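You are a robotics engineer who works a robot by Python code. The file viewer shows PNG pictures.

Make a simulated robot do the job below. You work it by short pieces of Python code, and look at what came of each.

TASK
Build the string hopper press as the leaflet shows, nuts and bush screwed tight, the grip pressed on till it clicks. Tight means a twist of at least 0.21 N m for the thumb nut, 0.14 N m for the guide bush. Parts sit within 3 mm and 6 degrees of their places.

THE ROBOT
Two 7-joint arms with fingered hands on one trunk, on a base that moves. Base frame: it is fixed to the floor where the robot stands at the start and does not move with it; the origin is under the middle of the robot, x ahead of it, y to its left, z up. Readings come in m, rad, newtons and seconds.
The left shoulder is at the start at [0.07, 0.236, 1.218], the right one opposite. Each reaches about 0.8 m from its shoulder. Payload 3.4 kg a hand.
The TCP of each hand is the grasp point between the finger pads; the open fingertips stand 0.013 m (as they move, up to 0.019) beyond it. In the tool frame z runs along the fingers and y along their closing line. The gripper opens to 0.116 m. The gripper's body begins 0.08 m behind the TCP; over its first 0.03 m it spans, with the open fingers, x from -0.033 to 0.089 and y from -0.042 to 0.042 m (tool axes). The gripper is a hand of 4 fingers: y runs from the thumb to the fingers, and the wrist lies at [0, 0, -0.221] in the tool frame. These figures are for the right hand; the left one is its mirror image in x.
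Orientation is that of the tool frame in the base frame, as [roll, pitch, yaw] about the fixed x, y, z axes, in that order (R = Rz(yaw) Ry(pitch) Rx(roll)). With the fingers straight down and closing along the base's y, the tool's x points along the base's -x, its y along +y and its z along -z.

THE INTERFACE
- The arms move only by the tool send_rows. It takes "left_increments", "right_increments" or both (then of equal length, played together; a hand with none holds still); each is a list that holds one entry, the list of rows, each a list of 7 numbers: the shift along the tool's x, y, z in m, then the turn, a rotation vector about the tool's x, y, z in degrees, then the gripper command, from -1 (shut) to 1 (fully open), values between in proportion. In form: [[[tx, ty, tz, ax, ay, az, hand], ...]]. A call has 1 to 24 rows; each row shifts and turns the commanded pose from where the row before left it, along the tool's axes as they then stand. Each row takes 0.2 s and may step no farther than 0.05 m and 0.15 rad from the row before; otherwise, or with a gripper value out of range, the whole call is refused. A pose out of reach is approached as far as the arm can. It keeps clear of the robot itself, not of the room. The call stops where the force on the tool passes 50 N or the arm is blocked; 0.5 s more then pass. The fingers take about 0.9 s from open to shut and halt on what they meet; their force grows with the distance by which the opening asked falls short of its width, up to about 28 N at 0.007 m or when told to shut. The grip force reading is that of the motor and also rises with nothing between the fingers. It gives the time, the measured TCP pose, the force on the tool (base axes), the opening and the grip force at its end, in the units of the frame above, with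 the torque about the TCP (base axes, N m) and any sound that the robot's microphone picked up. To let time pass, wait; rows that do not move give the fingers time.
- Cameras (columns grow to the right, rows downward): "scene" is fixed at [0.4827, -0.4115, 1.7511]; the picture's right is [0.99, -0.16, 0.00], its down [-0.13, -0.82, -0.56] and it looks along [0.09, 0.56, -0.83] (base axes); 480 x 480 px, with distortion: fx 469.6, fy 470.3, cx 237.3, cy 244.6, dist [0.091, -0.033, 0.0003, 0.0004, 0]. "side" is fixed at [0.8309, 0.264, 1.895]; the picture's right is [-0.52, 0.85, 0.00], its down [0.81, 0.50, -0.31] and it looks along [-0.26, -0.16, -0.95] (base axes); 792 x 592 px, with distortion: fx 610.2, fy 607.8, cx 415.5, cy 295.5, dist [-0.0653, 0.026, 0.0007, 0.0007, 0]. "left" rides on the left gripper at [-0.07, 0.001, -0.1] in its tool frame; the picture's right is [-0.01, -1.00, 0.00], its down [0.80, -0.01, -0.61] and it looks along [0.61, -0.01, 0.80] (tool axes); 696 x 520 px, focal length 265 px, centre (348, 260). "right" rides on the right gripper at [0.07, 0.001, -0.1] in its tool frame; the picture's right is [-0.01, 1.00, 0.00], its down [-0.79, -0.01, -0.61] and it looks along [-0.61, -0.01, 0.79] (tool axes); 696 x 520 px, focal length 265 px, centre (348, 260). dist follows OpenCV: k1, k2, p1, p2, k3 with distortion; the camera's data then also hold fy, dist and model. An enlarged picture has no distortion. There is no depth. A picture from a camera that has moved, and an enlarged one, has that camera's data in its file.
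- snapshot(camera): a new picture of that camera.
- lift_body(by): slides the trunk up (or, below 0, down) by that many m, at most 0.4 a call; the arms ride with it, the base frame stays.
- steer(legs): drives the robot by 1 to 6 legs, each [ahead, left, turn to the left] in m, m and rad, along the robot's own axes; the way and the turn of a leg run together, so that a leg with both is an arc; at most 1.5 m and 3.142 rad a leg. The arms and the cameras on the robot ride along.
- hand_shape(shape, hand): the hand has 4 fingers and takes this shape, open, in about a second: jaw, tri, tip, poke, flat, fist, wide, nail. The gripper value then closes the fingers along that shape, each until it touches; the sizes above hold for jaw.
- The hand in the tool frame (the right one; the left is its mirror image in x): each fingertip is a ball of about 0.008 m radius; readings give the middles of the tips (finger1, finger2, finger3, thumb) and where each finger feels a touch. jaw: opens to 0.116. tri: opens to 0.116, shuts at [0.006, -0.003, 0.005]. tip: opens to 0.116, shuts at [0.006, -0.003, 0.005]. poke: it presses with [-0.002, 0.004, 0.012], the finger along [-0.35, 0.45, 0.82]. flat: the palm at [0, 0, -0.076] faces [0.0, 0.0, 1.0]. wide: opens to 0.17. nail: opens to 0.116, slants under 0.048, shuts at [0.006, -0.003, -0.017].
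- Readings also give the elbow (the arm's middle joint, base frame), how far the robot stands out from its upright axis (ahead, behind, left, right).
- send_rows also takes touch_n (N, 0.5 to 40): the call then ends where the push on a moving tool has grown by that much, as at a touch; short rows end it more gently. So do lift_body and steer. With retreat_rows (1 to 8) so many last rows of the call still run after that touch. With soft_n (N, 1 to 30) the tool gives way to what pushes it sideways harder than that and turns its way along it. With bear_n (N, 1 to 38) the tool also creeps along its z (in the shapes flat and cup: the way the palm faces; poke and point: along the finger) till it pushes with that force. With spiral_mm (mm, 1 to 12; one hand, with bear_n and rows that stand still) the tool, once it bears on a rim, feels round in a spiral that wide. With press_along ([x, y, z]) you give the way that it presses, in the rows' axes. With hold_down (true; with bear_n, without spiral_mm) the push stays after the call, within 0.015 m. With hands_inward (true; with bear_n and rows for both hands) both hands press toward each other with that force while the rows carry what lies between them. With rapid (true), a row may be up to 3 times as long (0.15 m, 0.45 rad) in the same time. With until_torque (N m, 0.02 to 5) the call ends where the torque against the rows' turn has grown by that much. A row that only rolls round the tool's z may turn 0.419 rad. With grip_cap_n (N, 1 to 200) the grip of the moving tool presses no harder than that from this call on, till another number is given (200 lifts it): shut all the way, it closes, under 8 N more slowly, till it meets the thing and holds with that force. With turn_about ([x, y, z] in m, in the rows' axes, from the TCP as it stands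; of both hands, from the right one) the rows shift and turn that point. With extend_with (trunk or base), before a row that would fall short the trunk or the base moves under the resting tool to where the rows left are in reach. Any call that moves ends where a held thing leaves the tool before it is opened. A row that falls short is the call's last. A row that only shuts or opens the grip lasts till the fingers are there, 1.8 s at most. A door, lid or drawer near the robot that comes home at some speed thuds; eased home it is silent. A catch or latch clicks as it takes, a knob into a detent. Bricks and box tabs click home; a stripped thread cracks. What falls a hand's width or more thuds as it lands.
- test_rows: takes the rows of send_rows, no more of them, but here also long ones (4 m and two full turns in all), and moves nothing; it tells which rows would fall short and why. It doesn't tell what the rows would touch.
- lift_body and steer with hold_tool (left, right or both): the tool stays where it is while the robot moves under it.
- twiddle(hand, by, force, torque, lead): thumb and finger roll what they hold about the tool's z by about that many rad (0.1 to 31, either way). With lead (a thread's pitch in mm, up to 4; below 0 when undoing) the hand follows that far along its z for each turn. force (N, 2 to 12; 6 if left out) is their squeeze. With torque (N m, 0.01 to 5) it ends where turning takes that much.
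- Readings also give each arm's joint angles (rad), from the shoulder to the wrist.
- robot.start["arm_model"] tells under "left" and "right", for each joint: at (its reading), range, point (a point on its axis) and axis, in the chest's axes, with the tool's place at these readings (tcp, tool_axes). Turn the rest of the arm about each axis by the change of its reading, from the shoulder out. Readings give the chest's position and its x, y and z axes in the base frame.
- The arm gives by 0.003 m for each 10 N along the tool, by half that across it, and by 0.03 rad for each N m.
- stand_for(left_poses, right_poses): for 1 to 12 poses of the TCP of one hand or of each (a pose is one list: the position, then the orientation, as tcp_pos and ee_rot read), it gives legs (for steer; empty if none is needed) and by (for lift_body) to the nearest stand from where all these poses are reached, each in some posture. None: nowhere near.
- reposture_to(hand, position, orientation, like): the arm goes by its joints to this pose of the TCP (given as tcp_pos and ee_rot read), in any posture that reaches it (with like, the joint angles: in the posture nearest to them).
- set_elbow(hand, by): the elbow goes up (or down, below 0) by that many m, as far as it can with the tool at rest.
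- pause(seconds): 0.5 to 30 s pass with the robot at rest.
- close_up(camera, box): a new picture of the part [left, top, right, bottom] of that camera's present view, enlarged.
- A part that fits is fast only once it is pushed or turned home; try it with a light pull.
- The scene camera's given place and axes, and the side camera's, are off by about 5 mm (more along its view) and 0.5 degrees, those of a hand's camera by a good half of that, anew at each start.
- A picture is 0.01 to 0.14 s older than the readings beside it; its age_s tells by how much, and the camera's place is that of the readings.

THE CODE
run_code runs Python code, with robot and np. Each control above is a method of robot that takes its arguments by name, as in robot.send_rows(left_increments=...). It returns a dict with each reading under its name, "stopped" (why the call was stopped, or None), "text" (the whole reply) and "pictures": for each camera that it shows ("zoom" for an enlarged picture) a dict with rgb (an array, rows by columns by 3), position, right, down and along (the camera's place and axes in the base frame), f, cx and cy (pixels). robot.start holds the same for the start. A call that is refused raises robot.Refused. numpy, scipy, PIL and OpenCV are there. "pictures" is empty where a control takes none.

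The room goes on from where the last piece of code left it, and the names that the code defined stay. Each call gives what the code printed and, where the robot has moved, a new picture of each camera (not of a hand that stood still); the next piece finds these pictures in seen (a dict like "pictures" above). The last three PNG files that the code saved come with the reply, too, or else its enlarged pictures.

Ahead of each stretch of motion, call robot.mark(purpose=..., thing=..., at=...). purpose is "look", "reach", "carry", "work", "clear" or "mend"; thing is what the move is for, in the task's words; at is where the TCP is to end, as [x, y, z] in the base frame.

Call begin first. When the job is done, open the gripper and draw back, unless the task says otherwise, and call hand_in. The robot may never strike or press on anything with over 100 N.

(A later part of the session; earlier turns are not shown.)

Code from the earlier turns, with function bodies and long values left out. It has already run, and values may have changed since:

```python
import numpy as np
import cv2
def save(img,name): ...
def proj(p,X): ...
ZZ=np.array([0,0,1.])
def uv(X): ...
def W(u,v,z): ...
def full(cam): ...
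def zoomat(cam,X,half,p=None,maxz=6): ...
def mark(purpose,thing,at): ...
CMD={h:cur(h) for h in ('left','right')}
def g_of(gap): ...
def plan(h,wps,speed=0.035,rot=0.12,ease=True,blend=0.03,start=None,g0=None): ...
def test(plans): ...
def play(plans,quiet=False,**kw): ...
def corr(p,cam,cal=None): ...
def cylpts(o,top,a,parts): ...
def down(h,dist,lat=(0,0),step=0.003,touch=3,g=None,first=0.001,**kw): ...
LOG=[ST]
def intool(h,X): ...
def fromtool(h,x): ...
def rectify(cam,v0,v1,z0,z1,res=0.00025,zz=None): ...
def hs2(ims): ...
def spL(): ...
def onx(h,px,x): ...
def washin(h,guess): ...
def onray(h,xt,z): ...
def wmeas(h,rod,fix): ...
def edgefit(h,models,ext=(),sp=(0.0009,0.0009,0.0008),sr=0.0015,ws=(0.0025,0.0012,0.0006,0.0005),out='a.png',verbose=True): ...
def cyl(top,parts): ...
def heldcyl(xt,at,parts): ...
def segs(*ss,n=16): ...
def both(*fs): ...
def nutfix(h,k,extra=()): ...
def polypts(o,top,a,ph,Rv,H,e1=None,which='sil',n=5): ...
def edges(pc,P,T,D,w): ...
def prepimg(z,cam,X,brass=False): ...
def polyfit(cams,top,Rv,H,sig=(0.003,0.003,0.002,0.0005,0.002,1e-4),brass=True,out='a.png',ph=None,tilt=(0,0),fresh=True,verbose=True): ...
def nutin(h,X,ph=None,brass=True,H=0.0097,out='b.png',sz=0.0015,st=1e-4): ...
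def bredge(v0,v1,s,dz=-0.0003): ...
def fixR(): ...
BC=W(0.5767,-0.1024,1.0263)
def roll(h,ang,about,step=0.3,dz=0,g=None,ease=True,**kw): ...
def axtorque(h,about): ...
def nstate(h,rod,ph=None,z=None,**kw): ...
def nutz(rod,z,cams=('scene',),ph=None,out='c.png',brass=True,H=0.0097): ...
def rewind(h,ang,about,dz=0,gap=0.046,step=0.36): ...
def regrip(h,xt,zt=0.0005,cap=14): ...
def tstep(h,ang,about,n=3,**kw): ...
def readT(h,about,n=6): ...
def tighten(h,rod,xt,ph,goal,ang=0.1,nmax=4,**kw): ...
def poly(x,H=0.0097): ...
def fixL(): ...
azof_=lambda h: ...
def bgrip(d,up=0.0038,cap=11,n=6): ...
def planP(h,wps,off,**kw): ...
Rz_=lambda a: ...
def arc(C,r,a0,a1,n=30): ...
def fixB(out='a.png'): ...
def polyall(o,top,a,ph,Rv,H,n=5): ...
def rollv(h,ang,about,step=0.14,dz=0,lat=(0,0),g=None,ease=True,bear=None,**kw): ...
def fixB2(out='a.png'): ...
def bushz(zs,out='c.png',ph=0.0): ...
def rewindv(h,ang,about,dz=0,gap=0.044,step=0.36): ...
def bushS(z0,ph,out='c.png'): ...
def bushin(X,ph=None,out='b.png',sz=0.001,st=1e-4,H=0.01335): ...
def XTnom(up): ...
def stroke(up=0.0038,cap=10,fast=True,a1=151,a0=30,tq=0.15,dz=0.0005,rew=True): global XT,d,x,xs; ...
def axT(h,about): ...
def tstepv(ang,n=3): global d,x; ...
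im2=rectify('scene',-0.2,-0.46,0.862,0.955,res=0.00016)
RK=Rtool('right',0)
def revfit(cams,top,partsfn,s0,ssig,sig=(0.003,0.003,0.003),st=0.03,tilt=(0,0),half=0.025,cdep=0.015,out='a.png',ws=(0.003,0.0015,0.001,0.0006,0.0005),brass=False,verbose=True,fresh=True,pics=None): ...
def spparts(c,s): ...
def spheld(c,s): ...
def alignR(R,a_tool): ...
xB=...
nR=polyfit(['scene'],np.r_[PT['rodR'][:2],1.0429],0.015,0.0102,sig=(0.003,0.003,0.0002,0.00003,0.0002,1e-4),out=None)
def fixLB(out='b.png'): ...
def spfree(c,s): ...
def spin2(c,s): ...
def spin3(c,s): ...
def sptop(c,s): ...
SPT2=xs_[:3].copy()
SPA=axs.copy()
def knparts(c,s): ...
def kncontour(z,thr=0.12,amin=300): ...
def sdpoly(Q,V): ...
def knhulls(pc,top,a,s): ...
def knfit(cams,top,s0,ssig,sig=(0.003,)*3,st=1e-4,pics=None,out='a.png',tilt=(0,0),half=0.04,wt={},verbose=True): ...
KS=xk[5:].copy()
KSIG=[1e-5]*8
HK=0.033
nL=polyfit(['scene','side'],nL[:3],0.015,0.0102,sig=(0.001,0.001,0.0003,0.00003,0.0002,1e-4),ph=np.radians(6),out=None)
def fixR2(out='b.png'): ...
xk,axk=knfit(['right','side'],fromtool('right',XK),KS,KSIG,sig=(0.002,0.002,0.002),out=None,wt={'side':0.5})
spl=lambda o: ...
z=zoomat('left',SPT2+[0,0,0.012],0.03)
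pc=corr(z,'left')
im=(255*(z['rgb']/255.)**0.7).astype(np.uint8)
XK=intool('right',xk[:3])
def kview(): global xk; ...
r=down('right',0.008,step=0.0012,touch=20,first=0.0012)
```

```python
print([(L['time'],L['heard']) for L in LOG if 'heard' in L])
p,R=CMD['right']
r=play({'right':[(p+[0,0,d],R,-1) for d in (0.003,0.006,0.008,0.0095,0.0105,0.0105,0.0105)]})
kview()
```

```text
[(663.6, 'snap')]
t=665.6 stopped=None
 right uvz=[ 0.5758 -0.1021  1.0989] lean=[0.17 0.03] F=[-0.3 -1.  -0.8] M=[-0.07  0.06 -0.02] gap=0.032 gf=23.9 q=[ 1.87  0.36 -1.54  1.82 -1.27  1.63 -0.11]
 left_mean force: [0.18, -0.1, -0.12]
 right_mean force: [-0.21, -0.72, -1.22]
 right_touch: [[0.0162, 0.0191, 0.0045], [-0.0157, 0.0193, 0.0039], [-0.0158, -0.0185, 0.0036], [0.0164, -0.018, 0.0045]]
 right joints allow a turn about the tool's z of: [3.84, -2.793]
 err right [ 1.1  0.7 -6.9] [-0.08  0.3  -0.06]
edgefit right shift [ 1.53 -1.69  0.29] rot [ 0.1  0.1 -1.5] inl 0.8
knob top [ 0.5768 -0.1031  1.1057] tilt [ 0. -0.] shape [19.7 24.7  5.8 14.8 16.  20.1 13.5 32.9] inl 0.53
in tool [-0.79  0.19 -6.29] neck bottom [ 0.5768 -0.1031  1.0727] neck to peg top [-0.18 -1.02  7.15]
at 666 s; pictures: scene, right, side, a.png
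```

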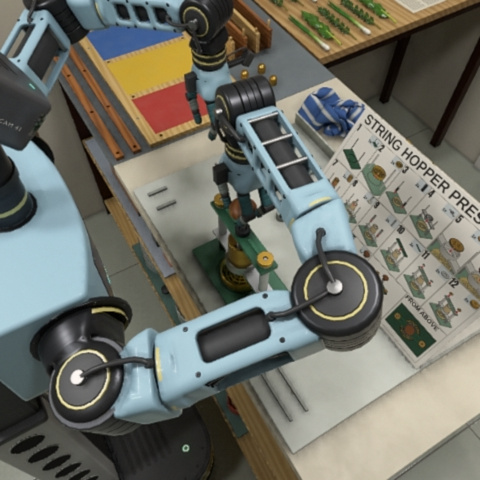

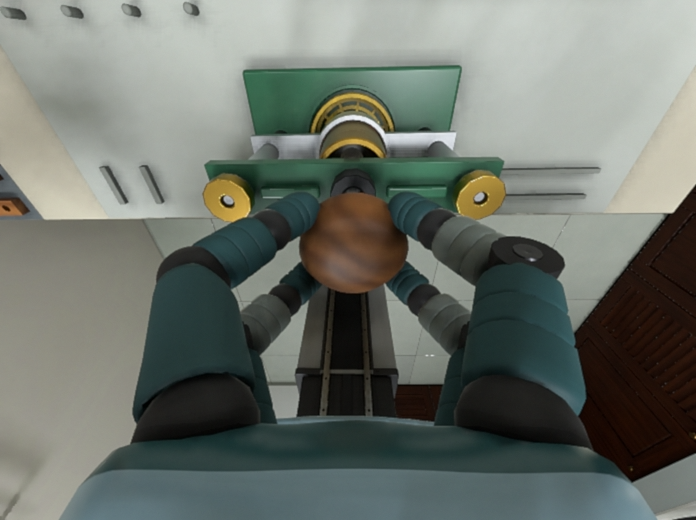

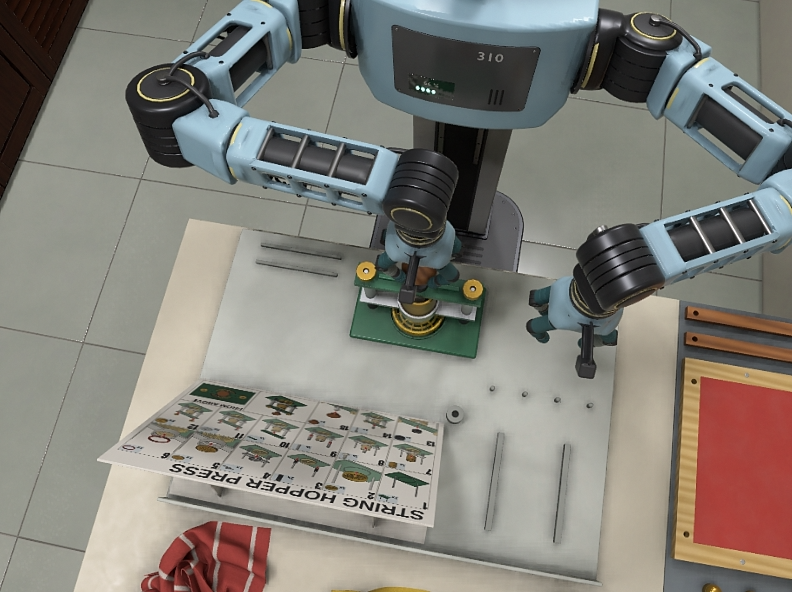

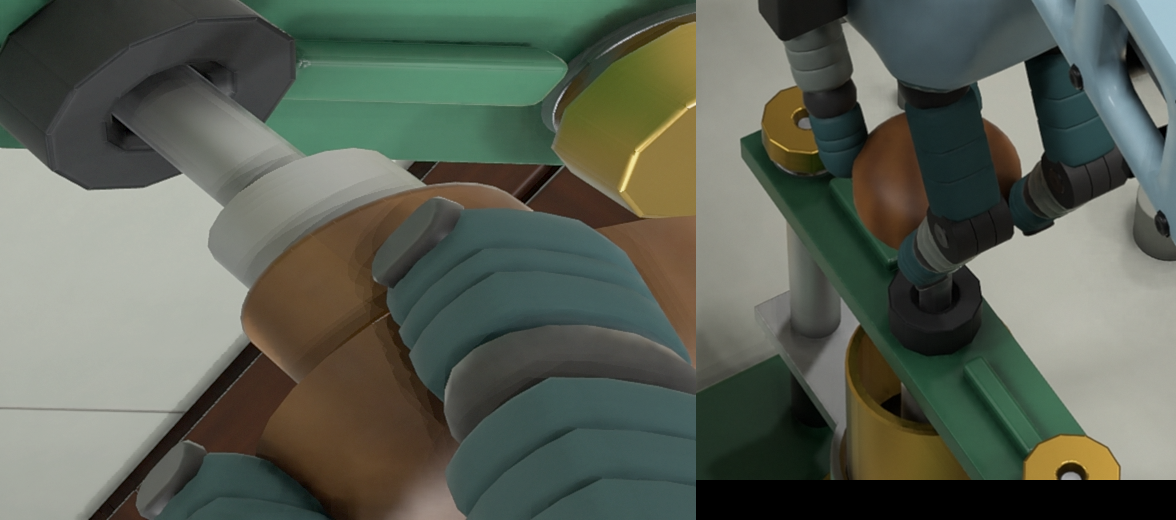

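```python
r=down('right',0.007,step=0.0015,touch=3,first=0.0015)
kview()
assert xk[2]<1.1042
p,R=CMD['right'];g1=g_of(0.07)
plR=[(p,R,g_of(0.055)),(p,R,g1)]+plan('right',[(p+[0,0,0.05],R,g1),(W(0.56,-0.36,1.13),RK,g1)],speed=0.03,g0=g1,blend=0.018)
for q,Rq,g in plR: print(uv(q))
test({'right':plR})
```

```text
t=667.1 stopped=stopped in row 5 (right hand): the force on the tool changed by as much as was asked; the commanded pose now lies on the row's line, as far along as the tool got
 right uvz=[ 0.5769 -0.1032  1.0968] lean=[0.06 0.09] F=[-0.9 -1.2 -1. ] M=[-0.03  0.1   0.  ] gap=0.032 gf=23.9 q=[ 1.86  0.37 -1.54  1.82 -1.28  1.63 -0.12]
 right_touch: [[0.0156, 0.0193, 0.0038], [-0.0162, 0.0193, 0.0031], [-0.0158, -0.0192, 0.0035], [0.0161, -0.0179, 0.0039]]
 right joints allow a turn about the tool's z of: [3.84, -2.793]
 stopped in row 5 (right hand): the force on the tool changed by as much as was asked; the commanded pose now lies on the row's line, as far along as the tool got
 err right [ 0.8 -2.   4.7] [-0.09  0.21 -0.03]
edgefit right shift [ 0.42 -0.71  1.14] rot [ 0.2  0.3 -2.2] inl 0.75
knob top [ 0.578  -0.1033  1.1032] tilt [ 0. -0.] shape [19.7 24.7  5.8 14.8 16.  20.1 13.5 32.9] inl 0.52
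in tool [-0.67  0.1  -6.59] neck bottom [ 0.578  -0.1033  1.0702] neck to peg top [-1.39 -0.88  9.56]
[ 0.5783 -0.1024  1.0955]
[ 0.5783 -0.1024  1.0955]
[ 0.5783 -0.1024  1.1104]
[ 0.5781 -0.1046  1.1377]
[ 0.5766 -0.1265  1.1441]
[ 0.5745 -0.1561  1.1423]
[ 0.5724 -0.1856  1.1405]
[ 0.5703 -0.2152  1.1387]
[ 0.5682 -0.2447  1.137 ]
[ 0.5661 -0.2743  1.1352]
[ 0.564  -0.3038  1.1334]
[ 0.5619 -0.3334  1.1316]
[ 0.5605 -0.3526  1.1304]
[ 0.56 -0.36  1.13]
right (14 rows): every row is in reach
right fingertips at the last pose, as now bent (base frame): [[0.676, -0.148, 1.126], [0.641, -0.162, 1.126], [0.625, -0.12, 1.126], [0.66, -0.107, 1.126]]
at 667 s; pictures: scene, side, a.png
```

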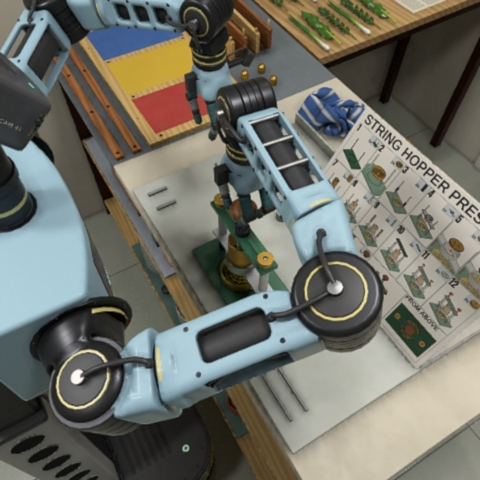

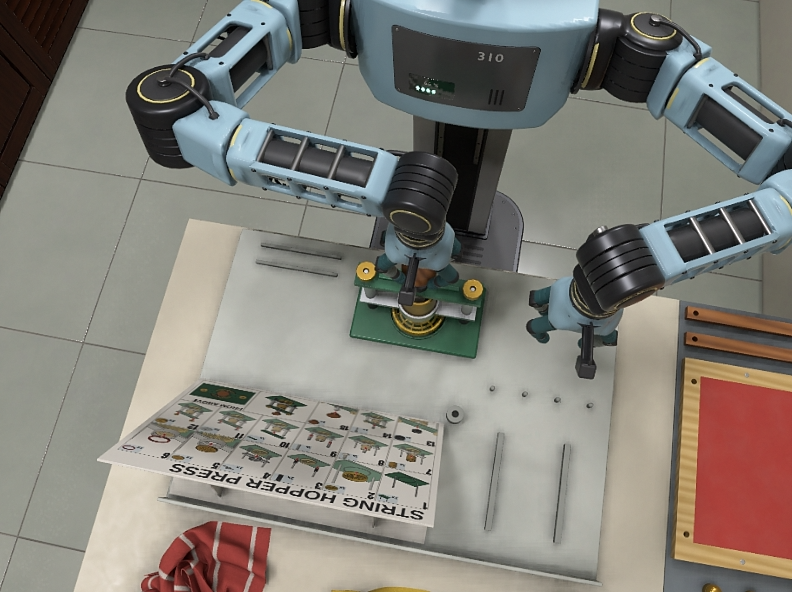

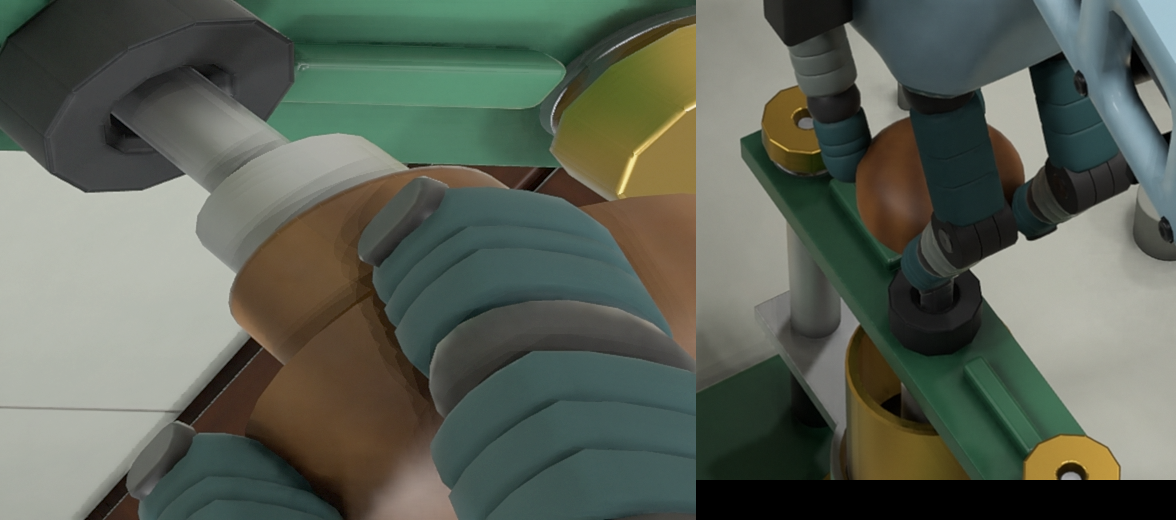

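```python
mark('clear','grip',plR[-1][0])
r=play({'right':plR})
for c in ('scene','side','left','right'): full(c)
X=np.r_[BC[:2],0.985]
a=zoomat('scene',X,0.125)['rgb'];b=zoomat('side',X,0.11)['rgb']
save(hs2([cv2.resize(a,None,fx=1.5,fy=1.5,interpolation=cv2.INTER_CUBIC),b]),'a.png')
xk,axk=knfit(['scene','side'],xk[:3],KS,KSIG,sig=(0.002,0.002,0.002),out='b.png')
print('knob vs bush',np.round(uv(xk[:3]-xB[:3])*1000,1))
save(rectify('scene',-0.02,-0.46,0.862,1.12,res=0.00028),'c.png')
```

```text
t=672.0 stopped=None
 right uvz=[ 0.5563 -0.3623  1.1293] lean=[0.23 0.38] F=[0.5 0.5 0. ] M=[-0.03 -0.02  0.02] gap=0.0682 gf=0.0 q=[ 1.85  1.25 -1.41  2.15 -1.25  1.87 -0.62]
 right joints allow a turn about the tool's z of: [3.665, -2.269]
 err right [-3.7 -2.3 -0.7] [ 0.38 -0.23 -0.13]
knob top [ 0.5777 -0.1029  1.1026] tilt [0. 0.] shape [19.7 24.7  5.8 14.8 16.  20.1 13.5 32.9] inl 0.81
knob vs bush [ 0.8  0.3 62.9]
at 672 s; pictures: scene, right, side, a.png, b.png, c.png
```

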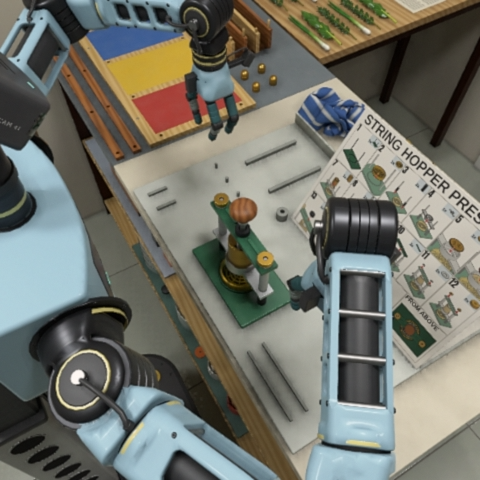

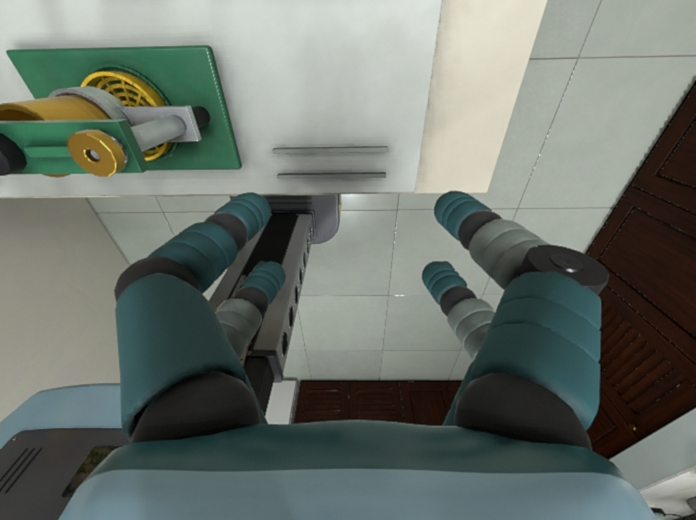

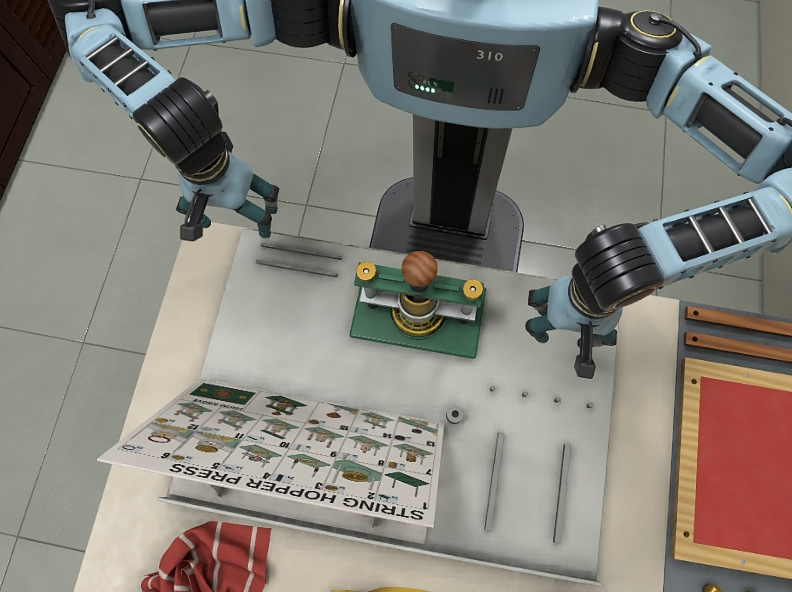

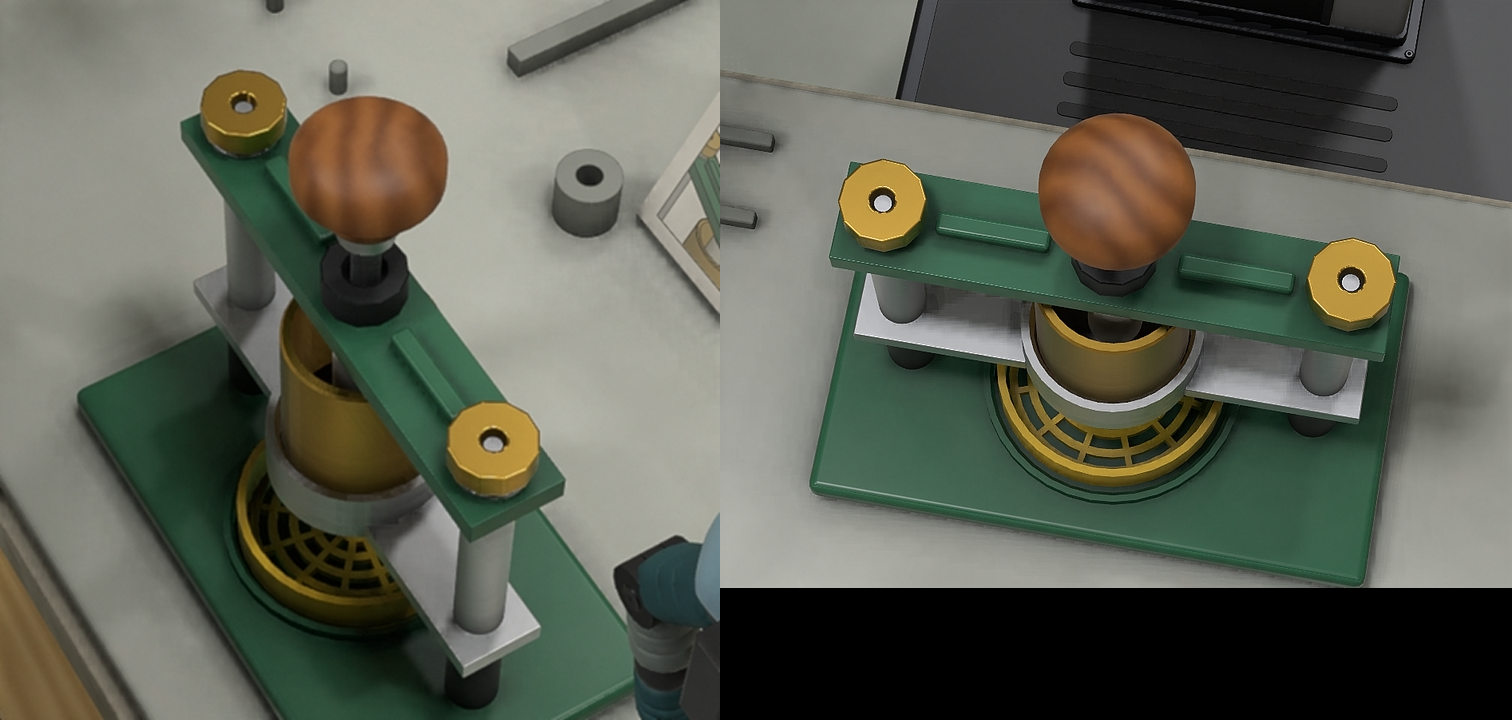

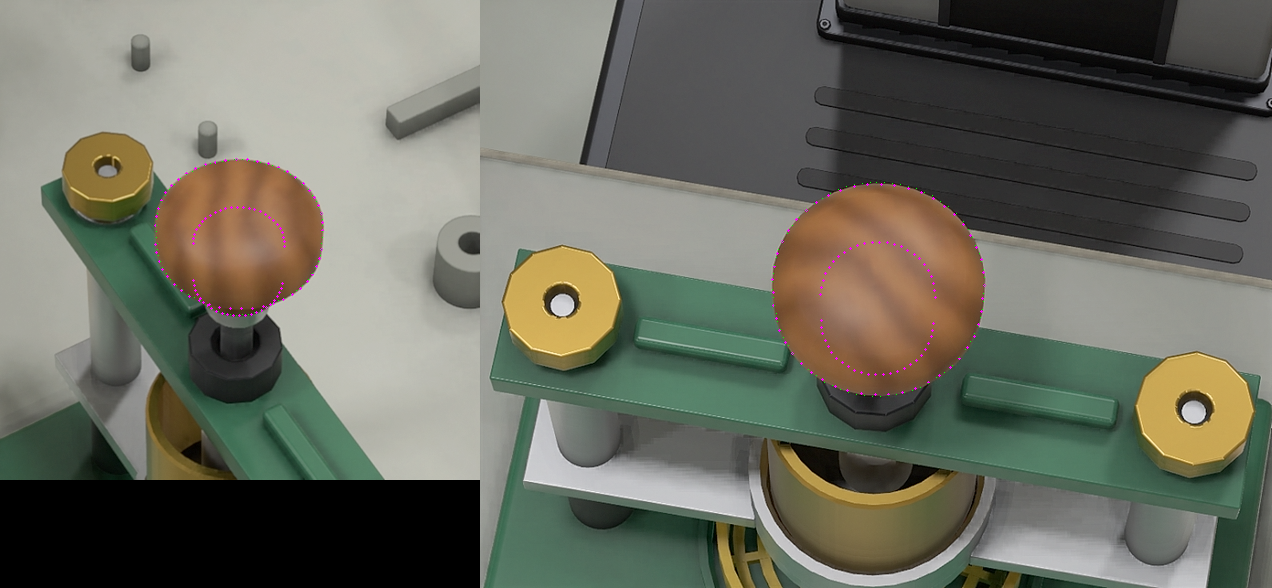

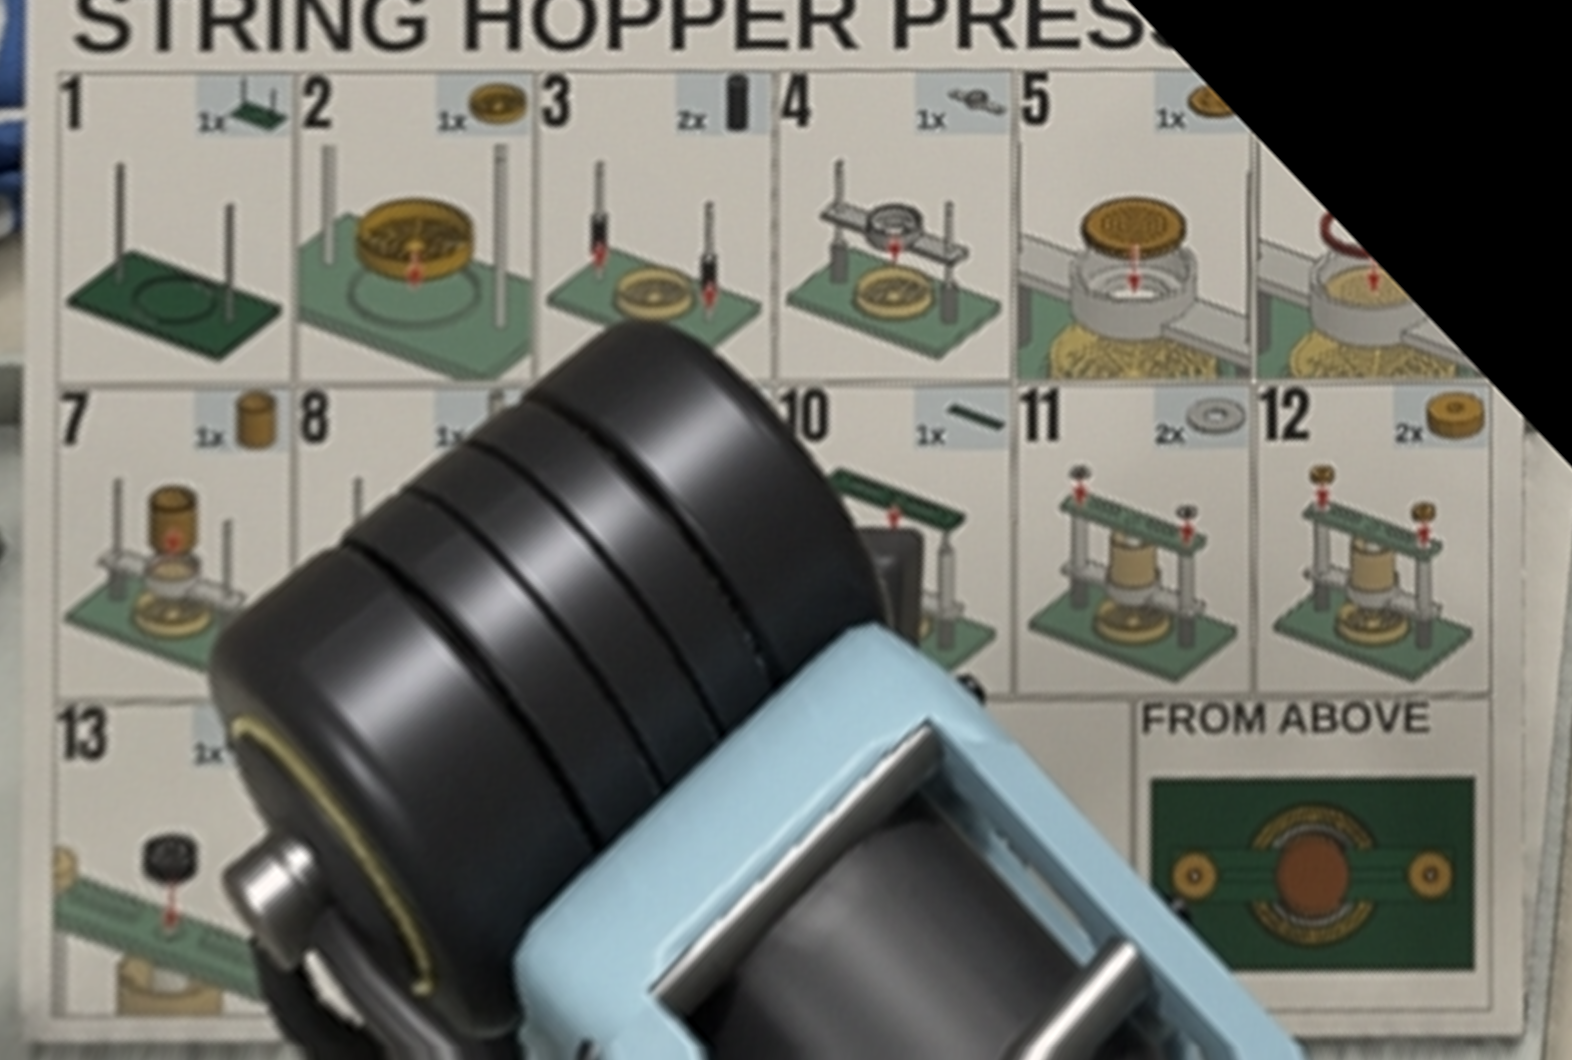

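```python
crop=im2[60:300,370:730]
save(cv2.resize(crop,None,fx=4,fy=4,interpolation=cv2.INTER_CUBIC),'a.png')
save(cv2.resize(im2[160:530,870:1480],None,fx=2,fy=2,interpolation=cv2.INTER_CUBIC),'b.png')
im3=rectify('side',-0.15,-0.35,0.862,0.955,res=0.00011);save(im3,'c.png')
```

```text
at 672 s; pictures: a.png, b.png, c.png
```

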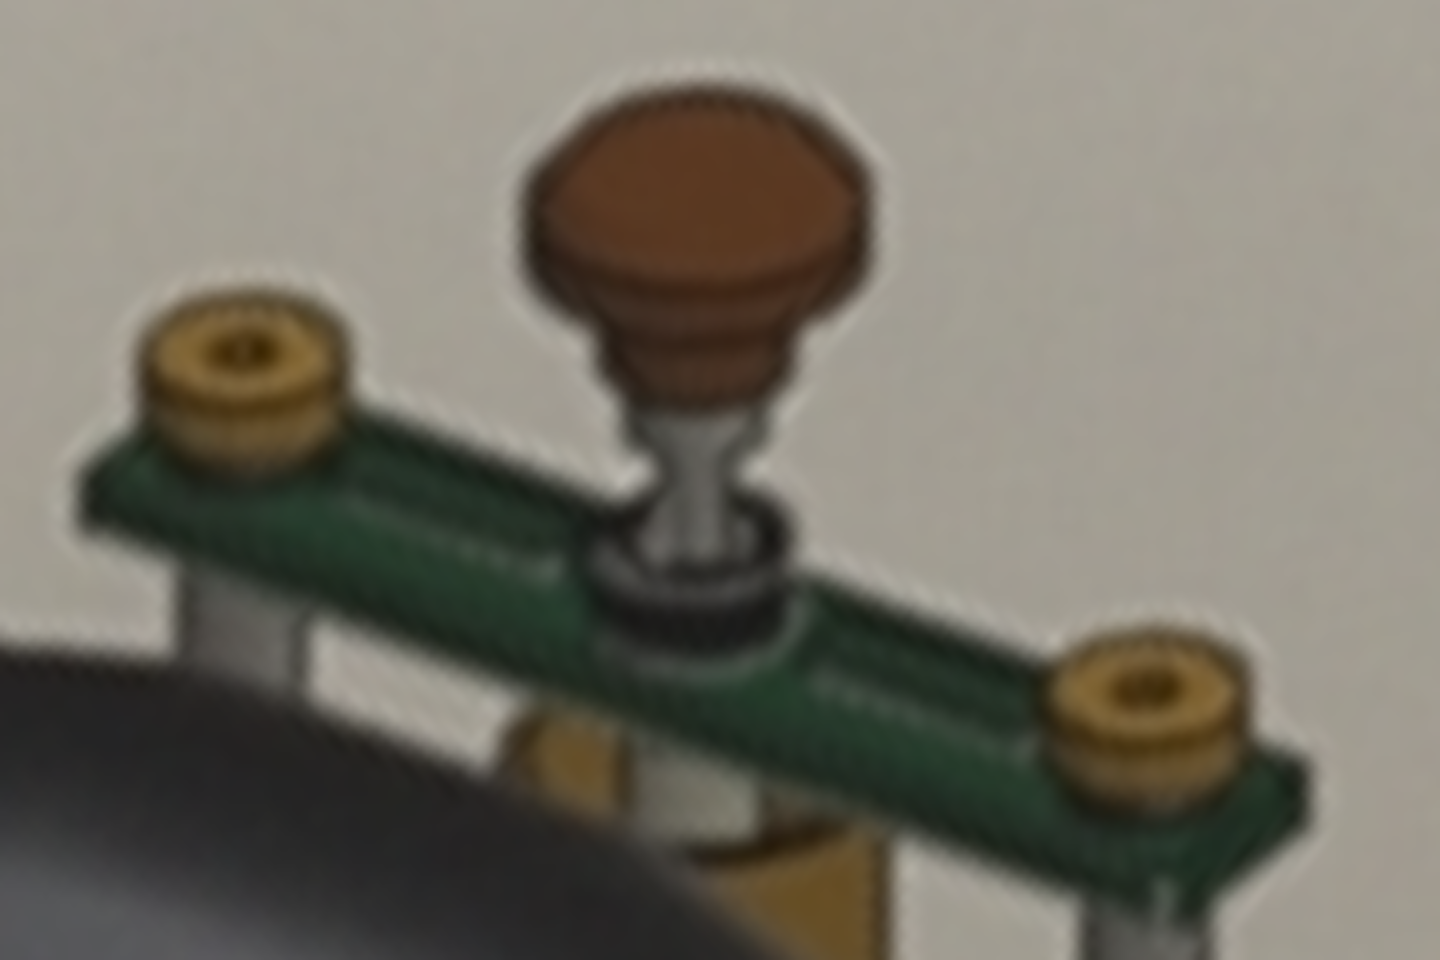

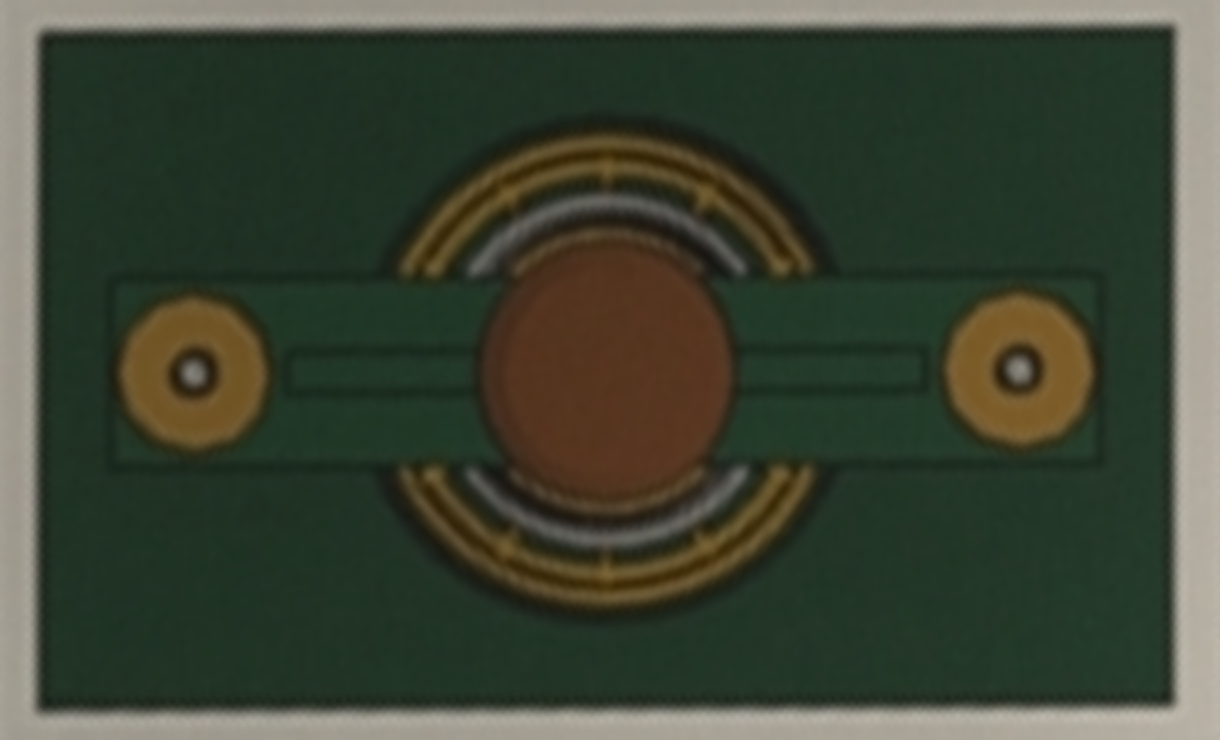

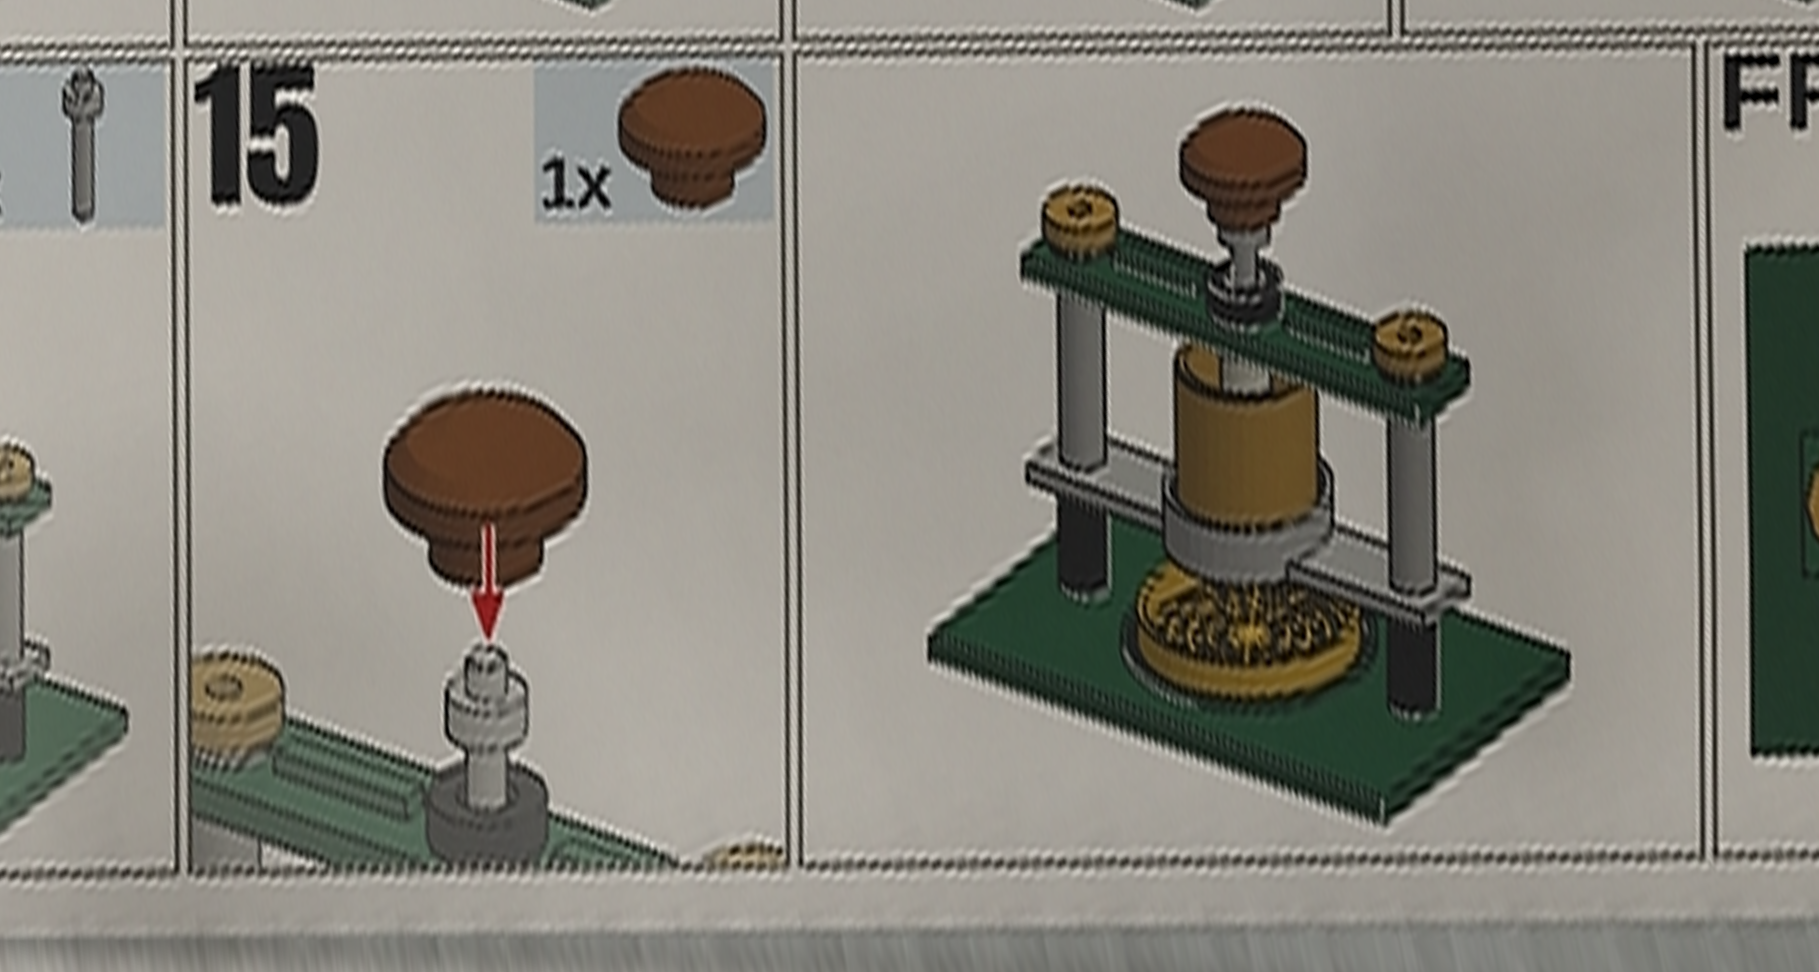

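Request:
hand_in()

```text
Handed in.
```

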